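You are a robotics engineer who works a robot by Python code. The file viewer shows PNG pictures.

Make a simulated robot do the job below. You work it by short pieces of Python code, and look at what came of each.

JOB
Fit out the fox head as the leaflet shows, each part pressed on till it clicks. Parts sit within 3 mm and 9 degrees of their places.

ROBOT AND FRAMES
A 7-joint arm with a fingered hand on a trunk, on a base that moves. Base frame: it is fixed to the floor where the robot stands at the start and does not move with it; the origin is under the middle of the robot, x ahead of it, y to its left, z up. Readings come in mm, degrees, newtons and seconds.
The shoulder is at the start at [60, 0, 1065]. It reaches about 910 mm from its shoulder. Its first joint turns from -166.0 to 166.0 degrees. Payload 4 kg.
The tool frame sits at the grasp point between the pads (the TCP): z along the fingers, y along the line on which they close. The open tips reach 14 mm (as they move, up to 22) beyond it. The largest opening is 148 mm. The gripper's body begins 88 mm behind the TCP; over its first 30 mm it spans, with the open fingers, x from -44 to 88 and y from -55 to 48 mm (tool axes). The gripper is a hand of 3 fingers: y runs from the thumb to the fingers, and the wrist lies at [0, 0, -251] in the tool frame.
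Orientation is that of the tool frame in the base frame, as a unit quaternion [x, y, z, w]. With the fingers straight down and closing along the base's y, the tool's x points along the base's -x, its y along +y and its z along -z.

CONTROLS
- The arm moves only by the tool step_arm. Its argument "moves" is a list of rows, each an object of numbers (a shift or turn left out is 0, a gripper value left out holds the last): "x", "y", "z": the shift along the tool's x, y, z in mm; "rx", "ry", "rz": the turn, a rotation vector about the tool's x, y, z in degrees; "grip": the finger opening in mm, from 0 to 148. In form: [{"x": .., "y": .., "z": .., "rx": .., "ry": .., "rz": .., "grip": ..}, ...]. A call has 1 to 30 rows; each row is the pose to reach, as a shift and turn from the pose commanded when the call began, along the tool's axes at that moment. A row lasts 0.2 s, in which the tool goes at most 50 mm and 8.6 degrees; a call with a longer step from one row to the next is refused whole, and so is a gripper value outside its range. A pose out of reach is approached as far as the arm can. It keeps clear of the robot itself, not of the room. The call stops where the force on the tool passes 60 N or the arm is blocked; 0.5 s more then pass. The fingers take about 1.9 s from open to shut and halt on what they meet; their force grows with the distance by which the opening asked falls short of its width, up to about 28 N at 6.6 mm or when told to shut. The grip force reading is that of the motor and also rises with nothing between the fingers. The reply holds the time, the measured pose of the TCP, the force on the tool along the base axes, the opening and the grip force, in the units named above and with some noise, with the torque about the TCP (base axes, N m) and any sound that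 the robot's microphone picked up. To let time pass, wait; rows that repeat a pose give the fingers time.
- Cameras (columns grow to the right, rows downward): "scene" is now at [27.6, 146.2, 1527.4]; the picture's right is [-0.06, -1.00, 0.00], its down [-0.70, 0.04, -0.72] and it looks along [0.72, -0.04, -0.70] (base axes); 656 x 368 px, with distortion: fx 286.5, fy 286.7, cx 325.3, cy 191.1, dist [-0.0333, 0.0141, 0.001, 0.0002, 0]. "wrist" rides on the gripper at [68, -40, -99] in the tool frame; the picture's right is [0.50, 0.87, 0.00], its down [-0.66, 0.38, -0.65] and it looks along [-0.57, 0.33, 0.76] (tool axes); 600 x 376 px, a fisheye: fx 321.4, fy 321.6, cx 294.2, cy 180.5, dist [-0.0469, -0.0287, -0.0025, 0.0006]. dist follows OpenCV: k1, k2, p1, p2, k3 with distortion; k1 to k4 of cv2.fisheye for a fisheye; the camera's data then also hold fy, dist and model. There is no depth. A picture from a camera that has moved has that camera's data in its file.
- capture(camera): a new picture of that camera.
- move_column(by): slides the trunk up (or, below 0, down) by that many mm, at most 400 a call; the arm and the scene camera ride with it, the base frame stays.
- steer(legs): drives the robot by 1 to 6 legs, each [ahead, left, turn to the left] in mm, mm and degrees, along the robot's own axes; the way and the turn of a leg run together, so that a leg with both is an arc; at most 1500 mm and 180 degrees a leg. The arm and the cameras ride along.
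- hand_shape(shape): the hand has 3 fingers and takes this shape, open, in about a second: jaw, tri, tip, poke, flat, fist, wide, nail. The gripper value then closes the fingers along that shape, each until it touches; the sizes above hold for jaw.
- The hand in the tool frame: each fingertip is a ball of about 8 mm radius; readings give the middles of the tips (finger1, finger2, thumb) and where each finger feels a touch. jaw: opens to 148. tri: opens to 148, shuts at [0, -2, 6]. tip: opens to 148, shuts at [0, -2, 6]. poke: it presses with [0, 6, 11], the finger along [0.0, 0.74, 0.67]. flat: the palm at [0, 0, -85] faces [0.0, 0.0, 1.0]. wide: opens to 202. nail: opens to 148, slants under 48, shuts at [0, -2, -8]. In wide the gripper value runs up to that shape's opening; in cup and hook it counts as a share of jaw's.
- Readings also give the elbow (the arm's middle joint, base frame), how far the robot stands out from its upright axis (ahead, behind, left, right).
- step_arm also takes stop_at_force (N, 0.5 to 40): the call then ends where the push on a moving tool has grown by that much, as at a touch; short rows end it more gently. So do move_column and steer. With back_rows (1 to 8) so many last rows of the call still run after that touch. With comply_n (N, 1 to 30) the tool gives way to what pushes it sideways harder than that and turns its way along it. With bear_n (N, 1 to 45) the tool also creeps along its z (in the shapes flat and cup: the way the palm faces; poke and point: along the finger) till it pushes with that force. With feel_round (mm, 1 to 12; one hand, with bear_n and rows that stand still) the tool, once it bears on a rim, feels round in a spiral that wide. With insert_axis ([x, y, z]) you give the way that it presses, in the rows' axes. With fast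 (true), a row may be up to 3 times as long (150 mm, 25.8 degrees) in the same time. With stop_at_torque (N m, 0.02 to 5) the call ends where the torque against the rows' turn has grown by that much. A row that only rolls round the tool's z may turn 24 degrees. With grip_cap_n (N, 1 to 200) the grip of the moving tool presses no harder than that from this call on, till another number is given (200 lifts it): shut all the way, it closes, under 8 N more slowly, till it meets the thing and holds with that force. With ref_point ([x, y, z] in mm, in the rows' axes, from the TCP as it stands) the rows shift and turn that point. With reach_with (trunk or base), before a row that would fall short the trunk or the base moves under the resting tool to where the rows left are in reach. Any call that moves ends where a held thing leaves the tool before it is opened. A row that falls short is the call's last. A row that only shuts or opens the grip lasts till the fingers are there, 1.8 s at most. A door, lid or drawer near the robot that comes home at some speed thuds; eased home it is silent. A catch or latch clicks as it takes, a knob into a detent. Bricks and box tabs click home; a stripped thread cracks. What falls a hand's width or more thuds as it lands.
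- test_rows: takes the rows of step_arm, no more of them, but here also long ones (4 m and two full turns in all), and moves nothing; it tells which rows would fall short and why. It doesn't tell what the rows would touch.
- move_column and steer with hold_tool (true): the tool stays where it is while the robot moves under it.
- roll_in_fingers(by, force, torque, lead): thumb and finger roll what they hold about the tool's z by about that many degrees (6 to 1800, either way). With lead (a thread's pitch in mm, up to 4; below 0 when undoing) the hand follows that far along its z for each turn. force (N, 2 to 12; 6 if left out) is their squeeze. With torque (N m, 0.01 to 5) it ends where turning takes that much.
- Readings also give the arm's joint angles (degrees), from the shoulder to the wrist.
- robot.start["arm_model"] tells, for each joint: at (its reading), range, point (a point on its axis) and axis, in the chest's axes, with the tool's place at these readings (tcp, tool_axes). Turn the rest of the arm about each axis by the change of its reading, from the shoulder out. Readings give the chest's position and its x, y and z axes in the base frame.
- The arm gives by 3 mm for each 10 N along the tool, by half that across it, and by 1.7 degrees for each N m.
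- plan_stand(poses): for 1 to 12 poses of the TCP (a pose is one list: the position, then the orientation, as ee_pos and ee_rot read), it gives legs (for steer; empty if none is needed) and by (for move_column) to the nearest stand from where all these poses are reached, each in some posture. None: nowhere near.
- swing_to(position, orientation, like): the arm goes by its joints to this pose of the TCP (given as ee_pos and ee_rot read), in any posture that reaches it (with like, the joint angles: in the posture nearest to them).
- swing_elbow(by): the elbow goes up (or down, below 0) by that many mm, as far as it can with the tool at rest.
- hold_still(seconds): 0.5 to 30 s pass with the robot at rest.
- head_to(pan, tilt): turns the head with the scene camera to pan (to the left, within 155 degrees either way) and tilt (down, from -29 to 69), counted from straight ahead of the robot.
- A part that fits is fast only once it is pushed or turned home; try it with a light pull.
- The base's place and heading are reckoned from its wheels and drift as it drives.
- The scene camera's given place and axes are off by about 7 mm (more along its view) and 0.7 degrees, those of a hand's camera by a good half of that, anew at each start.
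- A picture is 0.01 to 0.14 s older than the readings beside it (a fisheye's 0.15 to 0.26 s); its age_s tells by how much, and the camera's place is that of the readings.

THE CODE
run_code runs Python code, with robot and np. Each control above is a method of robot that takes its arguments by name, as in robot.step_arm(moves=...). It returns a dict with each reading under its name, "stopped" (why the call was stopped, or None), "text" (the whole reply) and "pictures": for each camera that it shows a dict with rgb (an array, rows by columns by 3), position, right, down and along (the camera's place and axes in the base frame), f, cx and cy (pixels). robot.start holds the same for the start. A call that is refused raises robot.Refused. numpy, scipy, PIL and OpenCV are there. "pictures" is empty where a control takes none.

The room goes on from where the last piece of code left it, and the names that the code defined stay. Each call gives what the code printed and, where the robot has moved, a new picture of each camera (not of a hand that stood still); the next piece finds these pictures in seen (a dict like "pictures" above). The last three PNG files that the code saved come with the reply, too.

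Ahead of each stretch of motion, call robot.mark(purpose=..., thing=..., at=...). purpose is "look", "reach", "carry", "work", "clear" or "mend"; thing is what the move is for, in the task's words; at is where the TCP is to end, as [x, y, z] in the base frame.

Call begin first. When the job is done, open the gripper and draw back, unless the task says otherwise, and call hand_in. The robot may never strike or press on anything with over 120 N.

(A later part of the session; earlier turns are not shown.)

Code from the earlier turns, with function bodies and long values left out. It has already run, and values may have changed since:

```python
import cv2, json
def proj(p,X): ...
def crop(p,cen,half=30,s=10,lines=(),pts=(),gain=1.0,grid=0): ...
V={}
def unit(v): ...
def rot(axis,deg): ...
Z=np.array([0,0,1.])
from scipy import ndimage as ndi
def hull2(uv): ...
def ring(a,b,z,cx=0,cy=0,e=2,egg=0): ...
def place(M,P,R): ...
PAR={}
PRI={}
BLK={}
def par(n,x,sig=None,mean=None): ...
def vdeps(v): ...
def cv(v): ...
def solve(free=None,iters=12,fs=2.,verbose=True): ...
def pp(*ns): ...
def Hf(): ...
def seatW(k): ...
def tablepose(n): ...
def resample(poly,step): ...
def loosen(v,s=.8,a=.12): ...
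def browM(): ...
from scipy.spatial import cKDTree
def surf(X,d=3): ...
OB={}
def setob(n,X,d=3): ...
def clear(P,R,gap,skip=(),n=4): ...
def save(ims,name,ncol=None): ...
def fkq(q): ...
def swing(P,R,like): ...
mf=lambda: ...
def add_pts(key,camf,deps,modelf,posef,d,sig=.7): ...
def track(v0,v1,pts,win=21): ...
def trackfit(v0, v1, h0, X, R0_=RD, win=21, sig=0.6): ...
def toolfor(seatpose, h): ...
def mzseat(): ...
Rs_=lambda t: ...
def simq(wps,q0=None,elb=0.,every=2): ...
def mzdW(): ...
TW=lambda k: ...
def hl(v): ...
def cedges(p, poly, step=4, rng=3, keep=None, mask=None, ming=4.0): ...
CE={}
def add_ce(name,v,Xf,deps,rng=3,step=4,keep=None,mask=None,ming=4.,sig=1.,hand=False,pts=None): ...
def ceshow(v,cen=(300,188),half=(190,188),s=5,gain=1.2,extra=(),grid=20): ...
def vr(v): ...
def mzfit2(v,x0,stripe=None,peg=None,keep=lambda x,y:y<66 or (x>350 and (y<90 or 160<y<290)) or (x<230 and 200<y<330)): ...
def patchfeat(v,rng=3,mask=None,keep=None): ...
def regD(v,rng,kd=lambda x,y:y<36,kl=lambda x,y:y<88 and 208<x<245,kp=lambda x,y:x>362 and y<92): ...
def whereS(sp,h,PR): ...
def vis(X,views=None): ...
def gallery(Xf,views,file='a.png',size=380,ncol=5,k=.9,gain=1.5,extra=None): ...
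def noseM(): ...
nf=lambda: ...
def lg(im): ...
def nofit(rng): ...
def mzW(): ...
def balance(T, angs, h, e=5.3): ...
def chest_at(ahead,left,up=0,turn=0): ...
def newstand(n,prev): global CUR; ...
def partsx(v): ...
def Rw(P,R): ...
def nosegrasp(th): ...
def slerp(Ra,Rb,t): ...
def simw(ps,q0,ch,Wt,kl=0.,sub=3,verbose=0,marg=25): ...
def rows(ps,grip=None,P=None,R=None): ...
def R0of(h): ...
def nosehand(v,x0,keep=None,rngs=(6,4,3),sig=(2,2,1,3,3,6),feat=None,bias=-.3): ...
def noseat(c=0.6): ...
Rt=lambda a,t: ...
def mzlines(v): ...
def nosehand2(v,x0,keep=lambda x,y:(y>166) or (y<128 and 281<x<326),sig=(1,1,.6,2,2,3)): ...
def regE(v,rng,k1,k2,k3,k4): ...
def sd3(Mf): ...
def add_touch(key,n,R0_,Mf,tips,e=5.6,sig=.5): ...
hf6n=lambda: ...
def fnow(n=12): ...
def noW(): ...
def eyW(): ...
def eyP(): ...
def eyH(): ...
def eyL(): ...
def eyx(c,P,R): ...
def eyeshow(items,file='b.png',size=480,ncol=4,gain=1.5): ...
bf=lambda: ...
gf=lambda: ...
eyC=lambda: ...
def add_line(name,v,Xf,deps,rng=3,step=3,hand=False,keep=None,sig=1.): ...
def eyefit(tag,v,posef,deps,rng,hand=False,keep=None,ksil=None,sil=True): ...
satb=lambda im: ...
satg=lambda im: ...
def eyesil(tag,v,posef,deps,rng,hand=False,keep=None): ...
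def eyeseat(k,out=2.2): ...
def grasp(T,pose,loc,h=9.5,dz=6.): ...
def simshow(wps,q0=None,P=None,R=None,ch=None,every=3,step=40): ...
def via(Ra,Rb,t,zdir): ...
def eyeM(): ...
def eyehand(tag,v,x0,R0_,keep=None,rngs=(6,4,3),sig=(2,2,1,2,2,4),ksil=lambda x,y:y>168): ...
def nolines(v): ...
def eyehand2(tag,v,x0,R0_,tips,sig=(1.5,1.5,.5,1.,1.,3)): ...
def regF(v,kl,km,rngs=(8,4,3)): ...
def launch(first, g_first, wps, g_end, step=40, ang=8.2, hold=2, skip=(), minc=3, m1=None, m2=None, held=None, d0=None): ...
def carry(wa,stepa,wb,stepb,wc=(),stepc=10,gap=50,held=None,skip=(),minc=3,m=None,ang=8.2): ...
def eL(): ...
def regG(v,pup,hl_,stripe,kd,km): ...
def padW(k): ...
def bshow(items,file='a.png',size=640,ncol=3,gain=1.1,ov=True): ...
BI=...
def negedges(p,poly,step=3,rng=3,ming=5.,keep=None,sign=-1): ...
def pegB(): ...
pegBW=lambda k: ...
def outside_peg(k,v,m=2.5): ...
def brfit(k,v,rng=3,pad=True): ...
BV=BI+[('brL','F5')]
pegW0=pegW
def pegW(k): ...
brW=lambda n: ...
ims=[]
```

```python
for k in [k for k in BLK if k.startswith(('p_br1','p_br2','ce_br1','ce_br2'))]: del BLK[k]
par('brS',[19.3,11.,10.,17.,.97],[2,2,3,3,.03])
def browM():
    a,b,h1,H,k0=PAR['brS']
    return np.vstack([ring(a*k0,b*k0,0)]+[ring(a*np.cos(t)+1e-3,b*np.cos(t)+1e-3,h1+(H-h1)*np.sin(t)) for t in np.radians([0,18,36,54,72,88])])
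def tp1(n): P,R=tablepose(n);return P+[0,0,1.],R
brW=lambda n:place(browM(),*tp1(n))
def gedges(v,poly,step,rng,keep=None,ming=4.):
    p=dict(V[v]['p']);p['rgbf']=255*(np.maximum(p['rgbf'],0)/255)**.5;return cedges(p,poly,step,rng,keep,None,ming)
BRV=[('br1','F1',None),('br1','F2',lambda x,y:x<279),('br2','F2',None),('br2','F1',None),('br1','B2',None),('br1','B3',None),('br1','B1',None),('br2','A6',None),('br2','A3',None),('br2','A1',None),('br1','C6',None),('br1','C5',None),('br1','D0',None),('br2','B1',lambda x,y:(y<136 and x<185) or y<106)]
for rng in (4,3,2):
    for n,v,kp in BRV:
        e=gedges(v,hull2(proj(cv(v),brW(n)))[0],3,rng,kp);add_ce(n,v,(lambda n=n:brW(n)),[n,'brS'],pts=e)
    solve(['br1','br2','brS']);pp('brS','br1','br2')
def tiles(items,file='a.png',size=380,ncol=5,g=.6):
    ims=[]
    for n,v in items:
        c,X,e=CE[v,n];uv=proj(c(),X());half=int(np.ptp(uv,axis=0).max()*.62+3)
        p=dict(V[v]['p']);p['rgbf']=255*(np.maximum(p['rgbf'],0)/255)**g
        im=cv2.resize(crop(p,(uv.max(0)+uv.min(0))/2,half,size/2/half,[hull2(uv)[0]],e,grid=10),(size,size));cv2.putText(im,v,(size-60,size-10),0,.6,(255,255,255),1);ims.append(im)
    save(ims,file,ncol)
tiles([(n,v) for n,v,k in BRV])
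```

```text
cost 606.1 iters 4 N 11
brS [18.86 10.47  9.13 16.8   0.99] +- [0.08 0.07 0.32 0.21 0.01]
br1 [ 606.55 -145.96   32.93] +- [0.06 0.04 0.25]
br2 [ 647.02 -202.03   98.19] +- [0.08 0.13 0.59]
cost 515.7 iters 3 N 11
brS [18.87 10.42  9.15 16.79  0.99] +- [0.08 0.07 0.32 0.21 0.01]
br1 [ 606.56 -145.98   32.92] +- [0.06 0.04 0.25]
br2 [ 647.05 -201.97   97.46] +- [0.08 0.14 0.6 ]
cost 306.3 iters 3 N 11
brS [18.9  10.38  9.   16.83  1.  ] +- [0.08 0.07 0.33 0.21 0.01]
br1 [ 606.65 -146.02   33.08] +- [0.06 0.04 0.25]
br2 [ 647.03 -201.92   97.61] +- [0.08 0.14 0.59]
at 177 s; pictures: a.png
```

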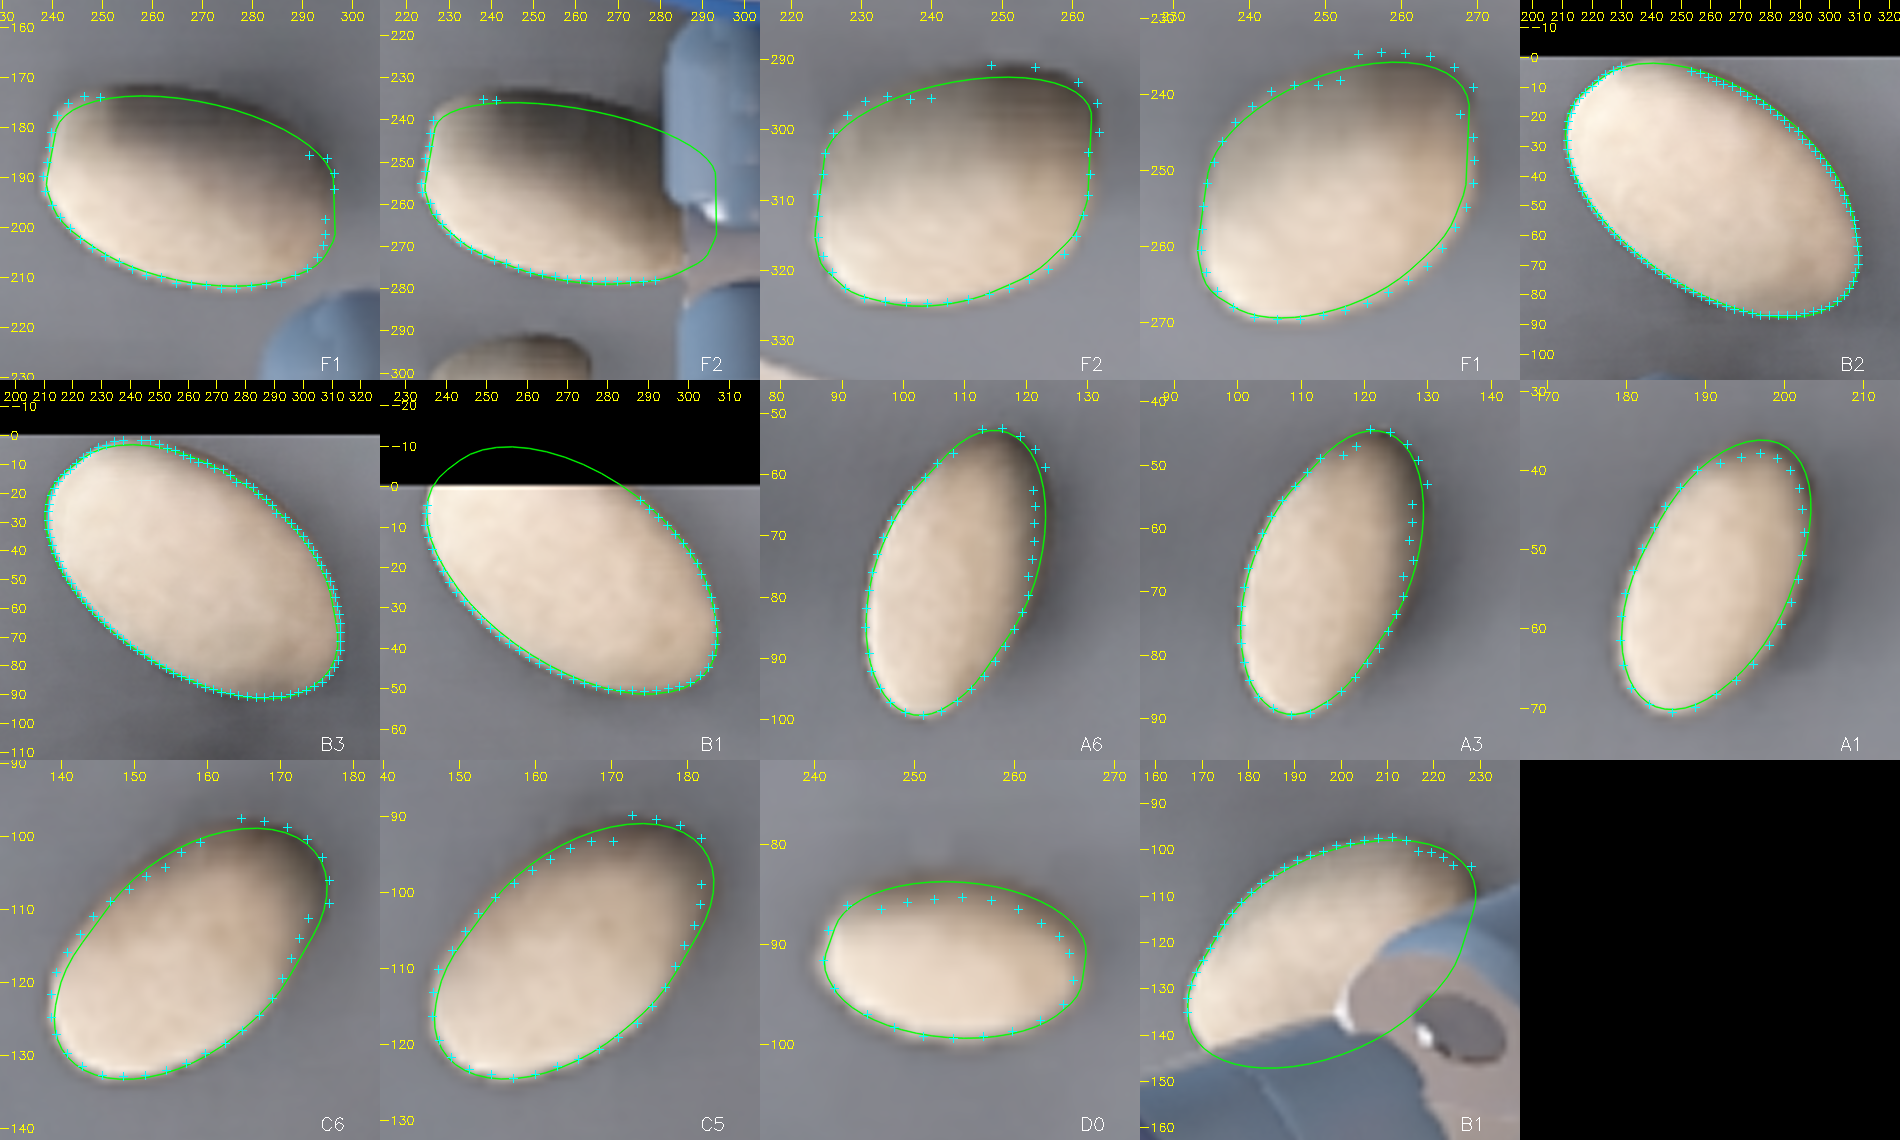

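```python
HP={('br1','F1'):[(257.5,171.4),(267.5,172),(277.5,174.1),(287.5,178.9),(295,186.4),(296.2,195),(247,172.6)],
('br1','F2'):[(246.7,232.5),(258.7,233.2),(270.7,235.9),(278.2,238.5),(231.7,234.4)],
('br2','F2'):[(242.6,291.3),(251.6,290.7),(258.9,292.2),(263,296),(233.5,294.2),(227.2,297.8)],
('br2','F1'):[(259,234.6),(265,236),(269,240),(250,235.8),(242,239.5)]}
def bright(v,poly,e,thr=120):
    Y=V[v]['p']['rgbf']@np.array([.299,.587,.114]);c=poly.mean(0)
    q=e+1.5*(c-e)/np.linalg.norm(c-e,axis=1)[:,None]
    return e[ndi.map_coordinates(Y,[q[:,1],q[:,0]],order=1)>thr]
for rng in (3,2):
    for n,v,kp in BRV:
        poly=hull2(proj(cv(v),brW(n)))[0];e=bright(v,poly,gedges(v,poly,3,rng,kp))
        if (n,v) in HP: e=np.vstack([e,HP[n,v],HP[n,v]])
        add_ce(n,v,(lambda n=n:brW(n)),[n,'brS'],pts=e)
    solve(['br1','br2','brS']);pp('brS','br1','br2')
tiles([(n,v) for n,v,k in BRV])
for n in('br1','br2'): setob(n,brW(n),2)
a,b=PAR['brS'][:2];TB=cKDTree(surf(np.vstack([ring(a,b,0),ring(a,b,14)]),.5))
for loc in(0,15,30,90): print(loc,balance(TB,[loc,loc+120,loc+240],9.))
```

```text
cost 159.2 iters 4 N 11
brS [18.66 11.03  9.51 16.6   1.01] +- [0.13 0.11 0.4  0.25 0.01]
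br1 [ 606.27 -145.57   32.9 ] +- [0.1  0.09 0.48]
br2 [ 647.21 -201.63   98.76] +- [0.12 0.18 0.9 ]
cost 118.1 iters 3 N 11
brS [18.64 11.11  9.57 16.54  1.02] +- [0.14 0.11 0.4  0.26 0.01]
br1 [ 606.21 -145.52   32.85] +- [0.11 0.09 0.5 ]
br2 [ 647.26 -201.66   98.97] +- [0.12 0.18 0.9 ]
0 (array([ 5.27, -0.  , 18.65]), [(1, 1), (-23, -1), (24, -1)])
15 (array([ 3.79,  1.79, 18.8 ]), [(17, 0), (-29, -1), (14, -1)])
30 (array([ 0.  ,  2.57, 18.96]), [(28, -1), (-27, 0), (-2, 0)])
90 (array([ 0.  , -2.57, 18.96]), [(2, 0), (27, 0), (-28, -1)])
at 177 s; pictures: a.png
```

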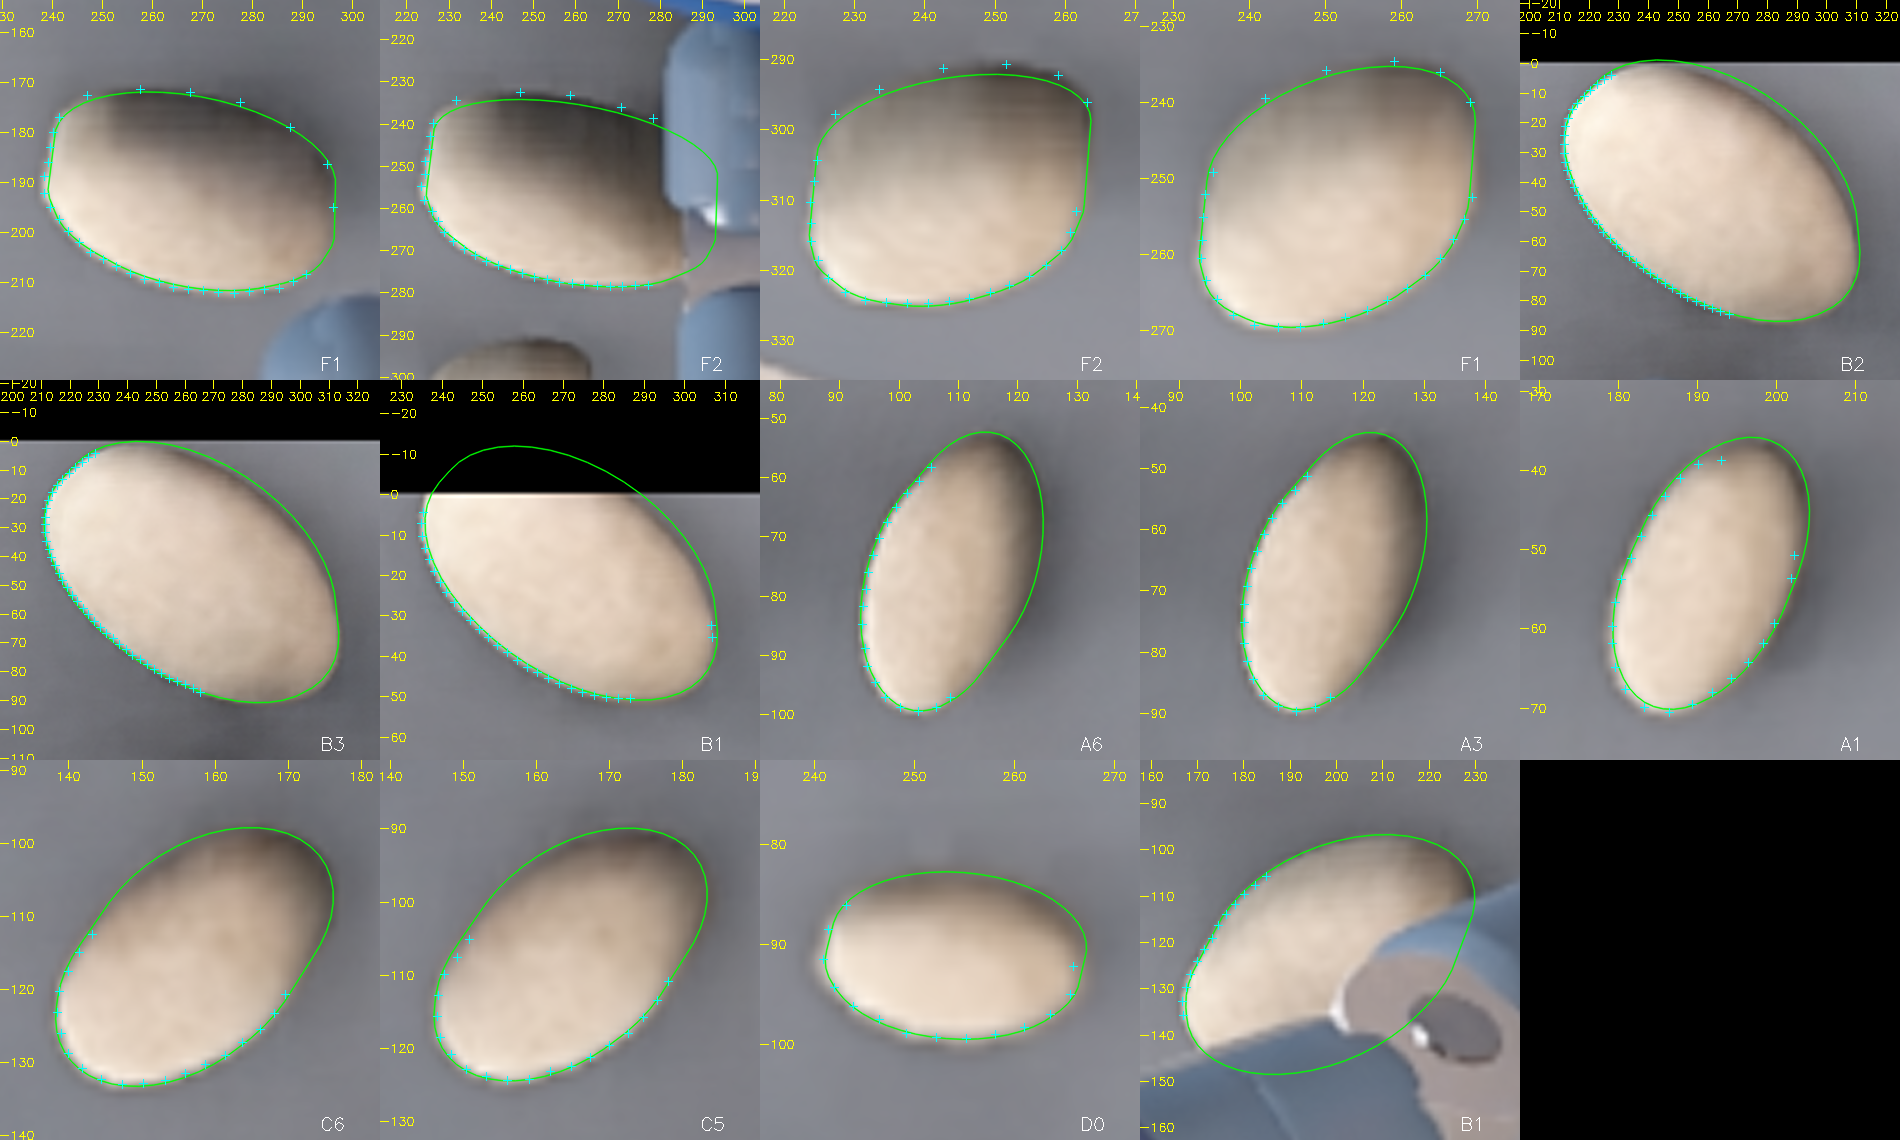

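```python
PRI['brS'][0][4]=1.;PRI['brS'][1][4]=.004
par('brZ',[1.],[1.])
def tp1(n): P,R=tablepose(n);return P+[0,0,PAR['brZ'][0]],R
for rng in (3,2):
    for n,v,kp in BRV:
        poly=hull2(proj(cv(v),brW(n)))[0];e=gedges(v,poly,3,rng,kp)
        if v[0]!='B': e=bright(v,poly,e)
        if (n,v) in HP: e=np.vstack([e,HP[n,v],HP[n,v]])
        add_ce(n,v,(lambda n=n:brW(n)),[n,'brS','brZ'],pts=e)
    solve(['br1','br2','brS','brZ']);pp('brS','br1','br2','brZ')
tiles([(n,v) for n,v,k in BRV])
for n in('br1','br2'): setob(n,brW(n),2)
a,b=PAR['brS'][:2];TB=cKDTree(surf(np.vstack([ring(a,b,0),ring(a,b,14)]),.5))
def brseat(k,out=0.,flip=False):
    P,R=seatW(k);return P+R[:,2]*out,(R@rot(Z,180) if flip else R)
print(seatW('brR'))
for n in('br2','br1'):
  for loc in(0,60,120,180,240,300):
    Pg,Rg,h,gap=grasp(TB,tablepose(n),loc,10.5)
    print(n,loc,np.round(Pg,1),'thumb heading',round(np.degrees(np.arctan2(-Rg[1,1],-Rg[0,1]))),round(gap,1),clear(Pg,Rg,gap+20,(n,),2))
    for k in('brR','brL'):
        Pi,Ri=toolfor(brseat(k),h);print('     ',k,np.round(-Ri[:,1]@Hf()[1],2),clear(Pi,Ri,gap,('peg_'+k,),2),clear(Pi,Ri,gap+10,('peg_'+k,),1))
```

```text
cost 138.9 iters 3 N 12
brS [18.71 10.72 10.97 18.01  1.  ] +- [0.07 0.06 0.36 0.28 0.  ]
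br1 [ 606.43 -145.81   32.57] +- [0.06 0.05 0.29]
br2 [ 647.53 -202.22   96.99] +- [0.1  0.17 0.77]
brZ [-0.54] +- [0.17]
cost 132.3 iters 3 N 12
brS [18.78 10.57 11.01 18.28  1.  ] +- [0.07 0.06 0.36 0.27 0.  ]
br1 [ 606.53 -145.91   32.56] +- [0.06 0.05 0.28]
br2 [ 647.43 -202.12   96.88] +- [0.1  0.17 0.74]
brZ [-0.72] +- [0.17]
(array([ 798.66, -143.09, 1069.4 ]), array([[-0.23, -0.65, -0.72],
       [ 0.97, -0.1 , -0.22],
       [ 0.07, -0.75,  0.65]]))
br2 0 [ 646.7 -196.3  824.5] thumb heading 97 24.3 [(-10.3, 'tuft', 'f21'), (-9.5, 'jaw', 'cam')]
      brR [-0.08  0.99  0.07] [(1.7, 'skull', 'th0'), (7.5, 'eyeR', 'f20')] [(2.2, 'skull', 'th0')]
      brL [ 0.08  0.99 -0.07] [(4.7, 'skull', 'f10'), (8.1, 'eyeL', 'f20')] [(5.8, 'eyeL', 'f20')]
br2 60 [ 648.1 -208.   824.5] thumb heading 157 24.3 [(1.5, 'mat', 'f10'), (13.9, 'tuft', 'th1')]
      brR [-0.61  0.5  -0.62] [(4.9, 'skull', 'f10'), (8.1, 'eyeR', 'th0')] [(5.8, 'eyeR', 'th0')]
      brL [-0.53  0.49 -0.69] [(1.8, 'skull', 'f20'), (7.5, 'eyeL', 'th0')] [(2.2, 'skull', 'f20')]
br2 120 [ 646.7 -196.3  824.5] thumb heading -143 24.3 [(-10.3, 'tuft', 'th1'), (1.5, 'mat', 'f10')]
      brR [-0.53 -0.49 -0.69] [(1.7, 'skull', 'f10'), (7.5, 'eyeR', 'th0')] [(2.2, 'skull', 'f10')]
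      brL [-0.61 -0.5  -0.62] [(4.7, 'skull', 'f20'), (8.1, 'eyeL', 'th0')] [(5.8, 'eyeL', 'th0')]
br2 180 [ 648.1 -208.   824.5] thumb heading -83 24.3 [(1.5, 'mat', 'f10'), (13.9, 'tuft', 'f11')]
      brR [ 0.08 -0.99 -0.07] [(4.9, 'skull', 'f20'), (8.1, 'eyeR', 'f10')] [(5.8, 'eyeR', 'f10')]
      brL [-0.08 -0.99  0.07] [(1.8, 'skull', 'th0'), (7.5, 'eyeL', 'f10')] [(2.2, 'skull', 'th0')]
br2 240 [ 646.7 -196.3  824.5] thumb heading -23 24.3 [(-10.3, 'tuft', 'f11'), (1.5, 'mat', 'f10')]
      brR [ 0.61 -0.5   0.62] [(1.7, 'skull', 'f20'), (7.5, 'eyeR', 'f10')] [(2.2, 'skull', 'f20')]
      brL [ 0.53 -0.49  0.69] [(4.7, 'skull', 'th0'), (8.1, 'eyeL', 'f10')] [(5.8, 'eyeL', 'f10')]
br2 300 [ 648.1 -208.   824.5] thumb heading 37 24.3 [(1.5, 'mat', 'f10'), (13.9, 'tuft', 'f21')]
      brR [0.53 0.49 0.69] [(4.9, 'skull', 'th0'), (8.1, 'eyeR', 'f20')] [(5.8, 'eyeR', 'f20')]
      brL [0.61 0.5  0.62] [(1.8, 'skull', 'f10'), (7.5, 'eyeL', 'f20')] [(2.2, 'skull', 'f10')]
br1 0 [ 611.5 -142.7  824.5] thumb heading 33 24.3 [(1.5, 'mat', 'f10'), (13.0, 'tuft', 'f11')]
      brR [-0.08  0.99  0.07] [(1.7, 'skull', 'th0'), (7.5, 'eyeR', 'f20')] [(2.2, 'skull', 'th0')]
      brL [ 0.08  0.99 -0.07] [(4.7, 'skull', 'f10'), (8.1, 'eyeL', 'f20')] [(5.8, 'eyeL', 'f20')]
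br1 60 [ 601.6 -149.1  824.5] thumb heading 93 24.3 [(1.5, 'mat', 'f10'), (12.5, 'jaw', 'cam')]
      brR [-0.61  0.5  -0.62] [(4.9, 'skull', 'f10'), (8.1, 'eyeR', 'th0')] [(5.8, 'eyeR', 'th0')]
      brL [-0.53  0.49 -0.69] [(1.8, 'skull', 'f20'), (7.5, 'eyeL', 'th0')] [(2.2, 'skull', 'f20')]
br1 120 [ 611.5 -142.7  824.5] thumb heading 153 24.3 [(1.5, 'mat', 'f10'), (13.0, 'tuft', 'f21')]
      brR [-0.53 -0.49 -0.69] [(1.7, 'skull', 'f10'), (7.5, 'eyeR', 'th0')] [(2.2, 'skull', 'f10')]
      brL [-0.61 -0.5  -0.62] [(4.7, 'skull', 'f20'), (8.1, 'eyeL', 'th0')] [(5.8, 'eyeL', 'th0')]
br1 180 [ 601.6 -149.1  824.5] thumb heading -147 24.3 [(1.5, 'mat', 'f10'), (14.8, 'br2', 'f20')]
      brR [ 0.08 -0.99 -0.07] [(4.9, 'skull', 'f20'), (8.1, 'eyeR', 'f10')] [(5.8, 'eyeR', 'f10')]
      brL [-0.08 -0.99  0.07] [(1.8, 'skull', 'th0'), (7.5, 'eyeL', 'f10')] [(2.2, 'skull', 'th0')]
br1 240 [ 611.5 -142.7  824.5] thumb heading -87 24.3 [(1.5, 'mat', 'f10'), (13.0, 'tuft', 'th1')]
      brR [ 0.61 -0.5   0.62] [(1.7, 'skull', 'f20'), (7.5, 'eyeR', 'f10')] [(2.2, 'skull', 'f20')]
      brL [ 0.53 -0.49  0.69] [(4.7, 'skull', 'th0'), (8.1, 'eyeL', 'f10')] [(5.8, 'eyeL', 'f10')]
br1 300 [ 601.6 -149.1  824.5] thumb heading -27 24.3 [(1.5, 'mat', 'f10'), (14.8, 'br2', 'th0')]
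      brR [0.53 0.49 0.69] [(4.9, 'skull', 'th0'), (8.1, 'eyeR', 'f20')] [(5.8, 'eyeR', 'f20')]
      brL [0.61 0.5  0.62] [(1.8, 'skull', 'f10'), (7.5, 'eyeL', 'f20')] [(2.2, 'skull', 'f10')]
at 177 s; pictures: a.png
```

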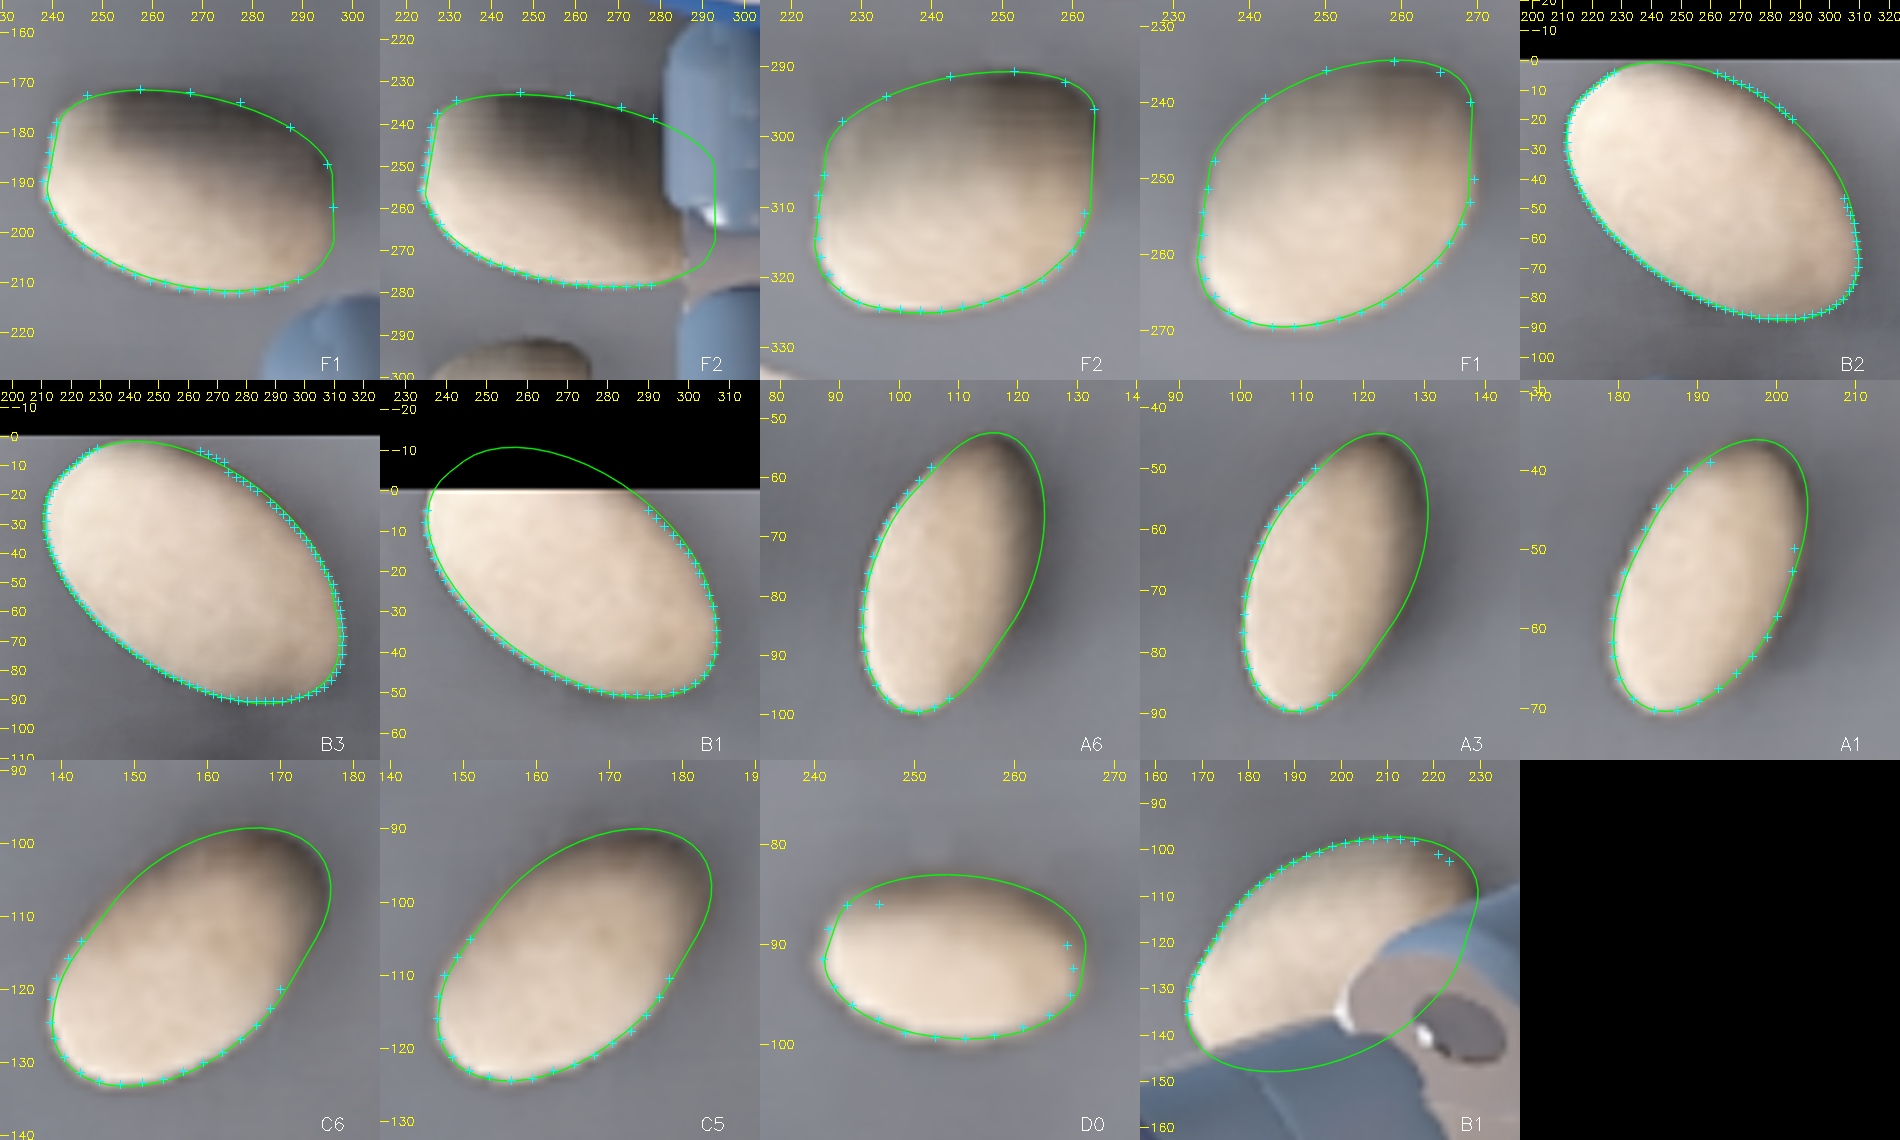

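```python
Xt=np.array([577,-238,835.]);print(vis(Xt)[:22])
ims=[]
for d,v in [x for x in vis(Xt) if x[1] in ('B1','B2','F1','F2','A1','A3','A6','C5','C6','D0','E0','SE1','SA1','SF1','G1','SG1')][:12]:
    uv=proj(cv(v),Xt+np.array([[0,0,0],[0,0,45],[45,0,0],[0,45,0]]));half=int(np.linalg.norm(uv[1:]-uv[0],axis=1).max()*1.1)
    p=dict(V[v]['p']);p['rgbf']=255*(np.maximum(p['rgbf'],0)/255)**.5
    im=cv2.resize(crop(p,uv[0],half,480/2/half,[],gain=1.1,grid=10 if half<50 else 20),(480,480));cv2.putText(im,v,(420,470),0,.6,(255,255,255),1);ims.append(im)
save(ims,'a.png',4)
```

```text
[(136, 'B3'), (138, 'B2'), (166, 'B1'), (222, 'F2'), (222, 'F3'), (243, 'F1'), (280, 'A5'), (281, 'A6'), (281, 'A7'), (284, 'A4'), (287, 'A2'), (288, 'A3'), (322, 'C6'), (327, 'C5'), (340, 'A1'), (497, 'D0'), (717, 'W7'), (717, 'W8'), (721, 'W10'), (721, 'W9'), (728, 'W5'), (728, 'W6')]
at 177 s; pictures: a.png
```

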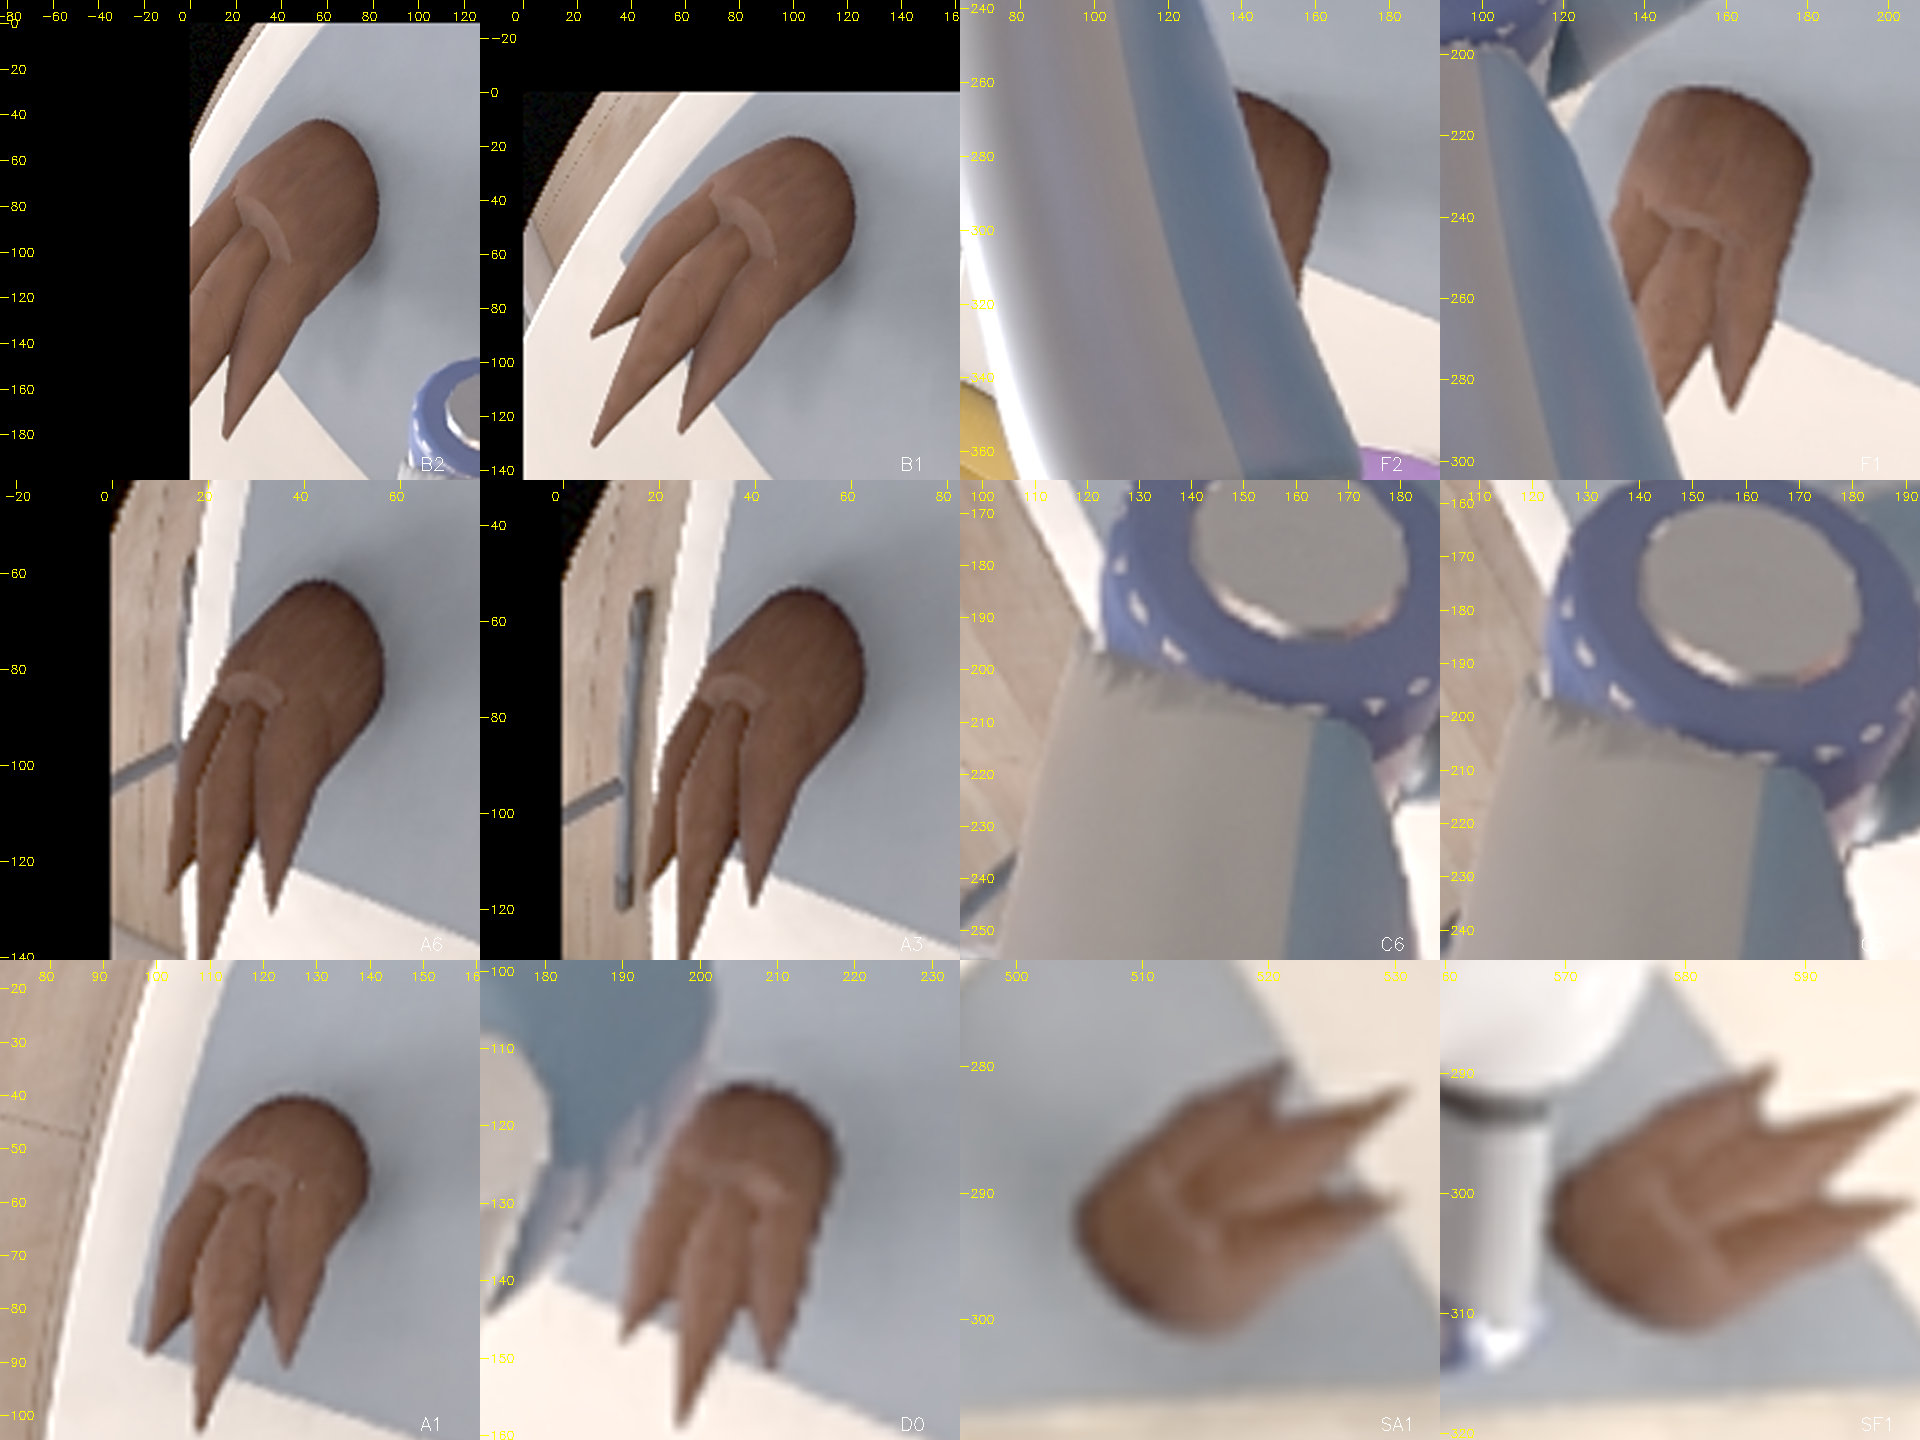

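```python
TT_={'B1':{0:(25.2,90.7),1:(26.3,131.1),2:(58.5,126.7)},'B2':{2:(15.8,182.2)},'F1':{2:(161.4,288)},'A6':{0:(11.7,126.9),2:(33.3,131)},'A1':{0:(98.4,89),1:(108,103.5),2:(124.3,91.3)},'D0':{0:(190.1,147.9),1:(197.3,159),2:(209.3,151.6)}}
from scipy.optimize import least_squares
tips_=[]
for i in range(3):
    ob=[(v,d[i]) for v,d in TT_.items() if i in d]
    s=least_squares(lambda X:np.concatenate([proj(cv(v),X[None])[0]-q for v,q in ob]),Xt+[0,-20,30]);print(i,np.round(s.x,1),np.round(s.fun,1));tips_.append(s.x)
```

```text
0 [ 574.5 -266.3  852.7] [-0.5  0.   0.3 -0.3  0.4 -0.1 -0.1  0.1]
1 [ 592.7 -270.1  862.1] [-0.3 -0.1  0.5 -0.  -0.   0.1]
2 [ 603.6 -254.5  852.6] [ 0.  -0.1 -1.2  0.3  0.1 -0.5  0.8 -0.6  0.9 -0.2  0.   0.8]
at 177 s; pictures: none, as the robot has not moved
```

```python
par('tu1',[581,-240,-68.]);par('tuT',[22,15.7,45,32,54.5]);par('tuB',[15.,19.,13.,17.,20.,0.],[5,5,5,5,6,1.])
def tuTips(): x2,y2,z2,x1,z1=PAR['tuT'];return np.array([[x2,-y2,z2],[x1,0,z1],[x2,y2,z2]])
def tuBase(): a0,b0,a1,b1,h,cx=PAR['tuB'];return np.vstack([ring(a0,b0,0),ring(a1,b1,h,cx)])
tuP=lambda:tp1('tu1')
for v,d in TT_.items(): add_pts('tuT_'+v,(lambda v=v:cv(v)),vdeps(v)+['tu1','tuT'],tuTips,tuP,d,.7)
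def tushow(views,file='a.png',size=480,ncol=4,posef=None,camf=None):
    ims=[];posef=posef or tuP
    for v in views:
        c=cv(v) if camf is None else camf();B=place(tuBase(),*posef());T=place(tuTips(),*posef());uv=proj(c,np.vstack([B,T]));half=int(np.ptp(uv,axis=0).max()*.6+3)
        p=dict(V[v]['p']);p['rgbf']=255*(np.maximum(p['rgbf'],0)/255)**.5
        E=[e for (a,kk),(c_,X,e) in CE.items() if a==v and kk.startswith('tuB')]
        im=cv2.resize(crop(p,(uv.max(0)+uv.min(0))/2,half,size/2/half,[hull2(uv[:-3])[0],(uv[48:96],(255,255,0))],np.vstack(E+[uv[-3:]]),gain=1.1,grid=10 if half<50 else 20),(size,size));cv2.putText(im,v,(size-60,size-10),0,.6,(255,255,255),1);ims.append(im)
    save(ims,file,ncol)
tushow(['B2','B1','F1','F2','A6','A1','D0','SF1'])
```

```text
at 177 s; pictures: a.png
```

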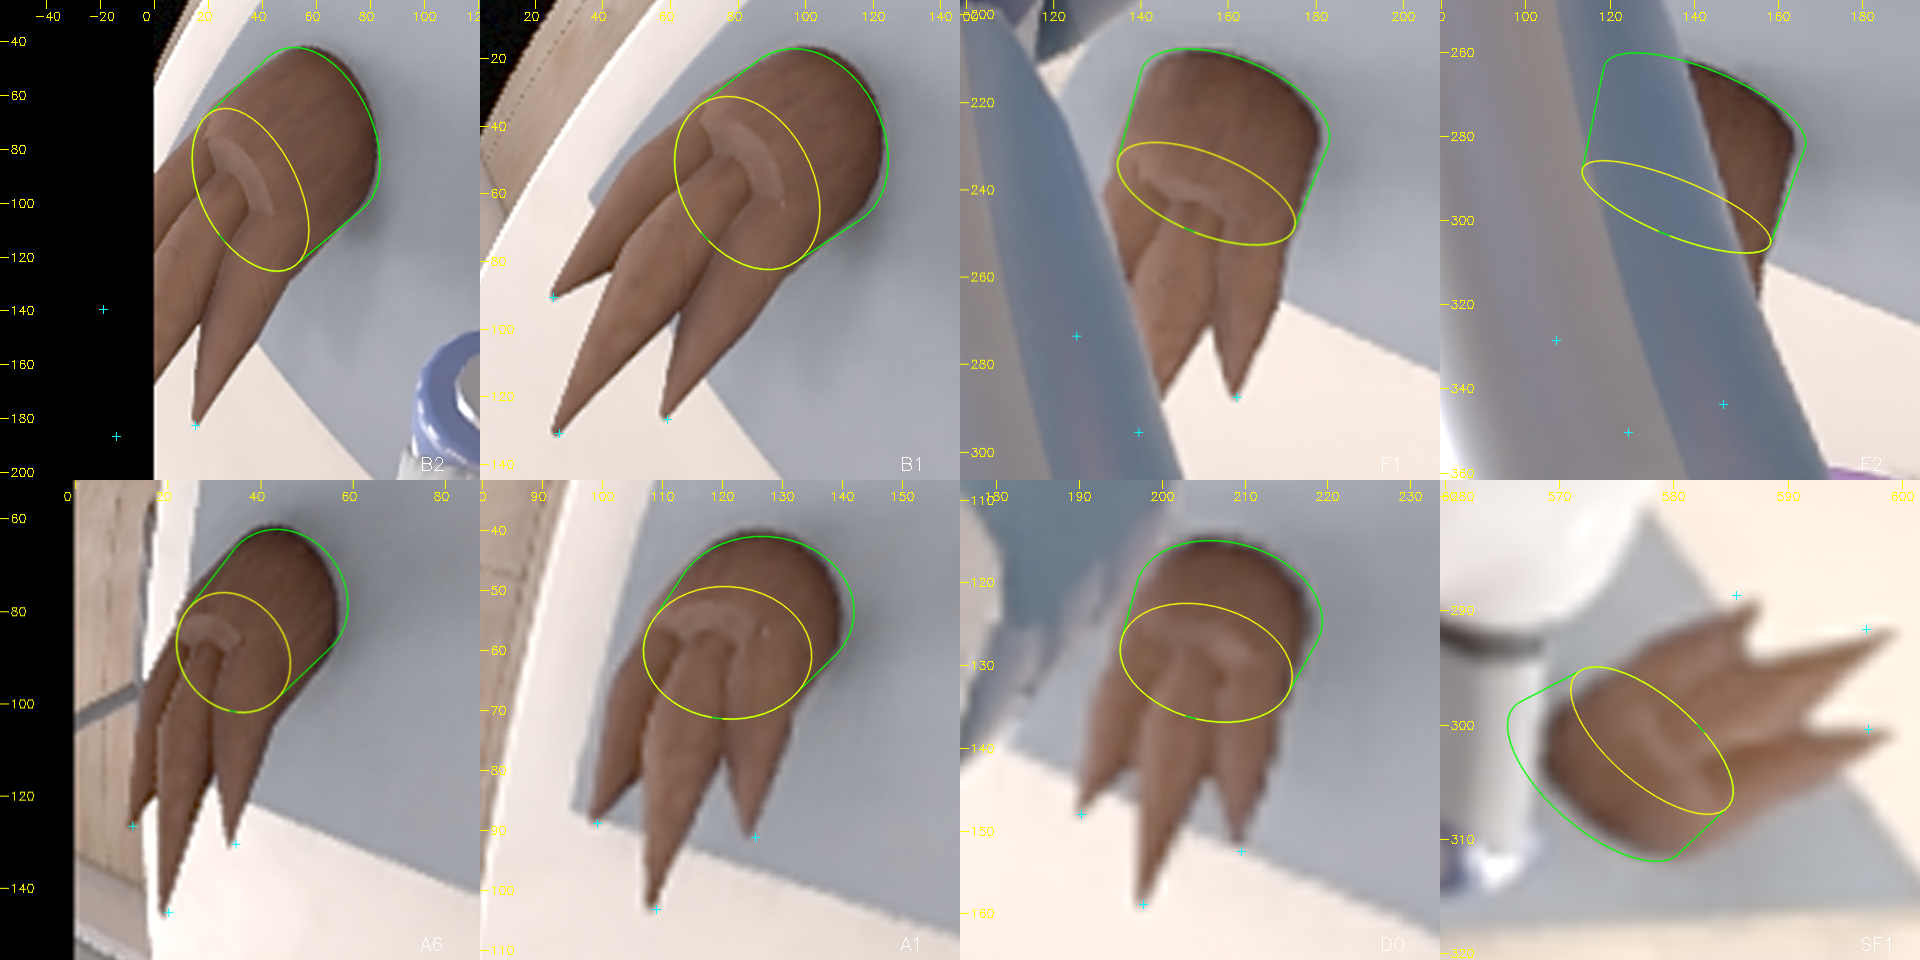

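```python
par('tuB',[15.,18.,11.,14.,25.,14.],[5,5,2,2,2,4.])
def tuBase(): a0,b0,a1,b1,h,h1=PAR['tuB'];return np.vstack([ring(a0,b0,0),ring(a1,b1,h),ring(a0,b0,h1)])
TUV={'B2':lambda x,y:y<.9*x+50,'B1':lambda x,y:y<.95*x-33,'F1':lambda x,y:y<.35*x+180,'F2':lambda x,y:x>141 and y<300 and x>141+(y-262)*.25+3,'A6':lambda x,y:y<.55*x+64,'A3':lambda x,y:y<.55*x+55,'A1':lambda x,y:y<.4*x+8,'D0':lambda x,y:y<127 and x>199}
for rng in(4,3,2):
    for v,kp in TUV.items():
        e=gedges(v,hull2(proj(cv(v),place(tuBase(),*tuP())))[0],3,rng,kp);add_ce('tuB',v,lambda:place(tuBase(),*tuP()),['tu1','tuB','brZ'],pts=e)
    solve(['tu1','tuT','tuB']);pp('tu1','tuT','tuB')
tushow(['B2','B1','F1','F2','A6','A1','D0','A3'])
def tuParts():
    T=tuTips();h=PAR['tuB'][4];o=[tuBase()]
    for t,y0 in zip(T,(-9,0,9)):
        m=np.array([t[0]*.42,(y0+t[1])/2,h+(t[2]-h)*.45])
        o.append(np.vstack([ring(8,7,h-4,0,y0),ring(8.5,7.5,m[2],m[0],m[1]),ring(1,1,t[2],t[0],t[1])]))
    return o
def tuSurf(d=2): return np.vstack([surf(x,d) for x in tuParts()])
OB['tuft']=cKDTree(place(tuSurf(),*tuP()))
for n in('br2','br1'):
  for loc in(0,60,120,180,240,300):
    Pg,Rg,h,gap=grasp(TB,tablepose(n),loc,9.8)
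    print(n,loc,np.round(Pg,1),'thumb heading',round(np.degrees(np.arctan2(-Rg[1,1],-Rg[0,1]))),round(gap,1),clear(Pg,Rg,gap+18,(n,),3))
```

```text
cost 59.8 iters 4 N 14
tu1 [ 581.18 -241.27  -67.92] +- [0.11 0.29 0.55]
tuT [20.8  15.7  45.28 30.83 55.06] +- [0.61 0.21 0.48 1.19 1.05]
tuB [17.58 17.77 11.   14.   25.   17.99] +- [0.33 0.1  2.   2.   2.   1.22]
cost 60.5 iters 2 N 14
tu1 [ 581.19 -241.31  -67.86] +- [0.11 0.3  0.55]
tuT [20.72 15.69 45.3  30.73 55.1 ] +- [0.62 0.21 0.48 1.19 1.05]
tuB [17.62 17.78 11.   14.   25.   18.2 ] +- [0.35 0.1  2.   2.   2.   1.73]
cost 60.5 iters 2 N 14
tu1 [ 581.19 -241.33  -67.88] +- [0.11 0.31 0.55]
tuT [20.73 15.7  45.29 30.74 55.08] +- [0.62 0.21 0.48 1.19 1.05]
tuB [17.63 17.78 11.   14.   25.   18.43] +- [0.35 0.1  2.   2.   2.   1.71]
br2 0 [ 646.7 -196.3  823.8] thumb heading 97 24.3 [(-10.0, 'jaw', 'cam'), (-5.5, 'toothR', 'cam'), (-0.8, 'peg_thR', 'cam')]
br2 60 [ 648.1 -208.   823.8] thumb heading 157 24.3 [(0.8, 'mat', 'f10'), (30.2, 'br1', 'th0'), (31.3, 'tuft', 'th0')]
br2 120 [ 646.7 -196.3  823.8] thumb heading -143 24.3 [(0.8, 'mat', 'f10'), (10.3, 'tuft', 'th1'), (19.4, 'br1', 'f10')]
br2 180 [ 648.1 -208.   823.8] thumb heading -83 24.3 [(0.8, 'mat', 'f10'), (30.2, 'br1', 'f10'), (31.3, 'tuft', 'f10')]
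br2 240 [ 646.7 -196.3  823.8] thumb heading -23 24.3 [(0.8, 'mat', 'f10'), (10.3, 'tuft', 'f11'), (19.4, 'br1', 'f20')]
br2 300 [ 648.1 -208.   823.8] thumb heading 37 24.3 [(0.8, 'mat', 'f10'), (30.2, 'br1', 'f20'), (31.3, 'tuft', 'f20')]
br1 0 [ 611.5 -142.7  823.8] thumb heading 33 24.3 [(0.8, 'mat', 'f10'), (20.5, 'br2', 'f10'), (27.4, 'jaw', 'cam')]
br1 60 [ 601.6 -149.1  823.8] thumb heading 93 24.3 [(0.8, 'mat', 'f10'), (12.3, 'jaw', 'cam'), (15.2, 'nose', 'cam')]
br1 120 [ 611.5 -142.7  823.8] thumb heading 153 24.3 [(0.8, 'mat', 'f10'), (20.5, 'br2', 'f20'), (27.8, 'nose', 'body')]
br1 180 [ 601.6 -149.1  823.8] thumb heading -147 24.3 [(0.8, 'mat', 'f10'), (15.3, 'br2', 'f20'), (38.6, 'nose', 'body')]
br1 240 [ 611.5 -142.7  823.8] thumb heading -87 24.3 [(0.8, 'mat', 'f10'), (20.5, 'br2', 'th0'), (27.8, 'nose', 'body')]
br1 300 [ 601.6 -149.1  823.8] thumb heading -27 24.3 [(0.8, 'mat', 'f10'), (15.3, 'br2', 'th0'), (38.6, 'nose', 'body')]
at 177 s; pictures: a.png
```

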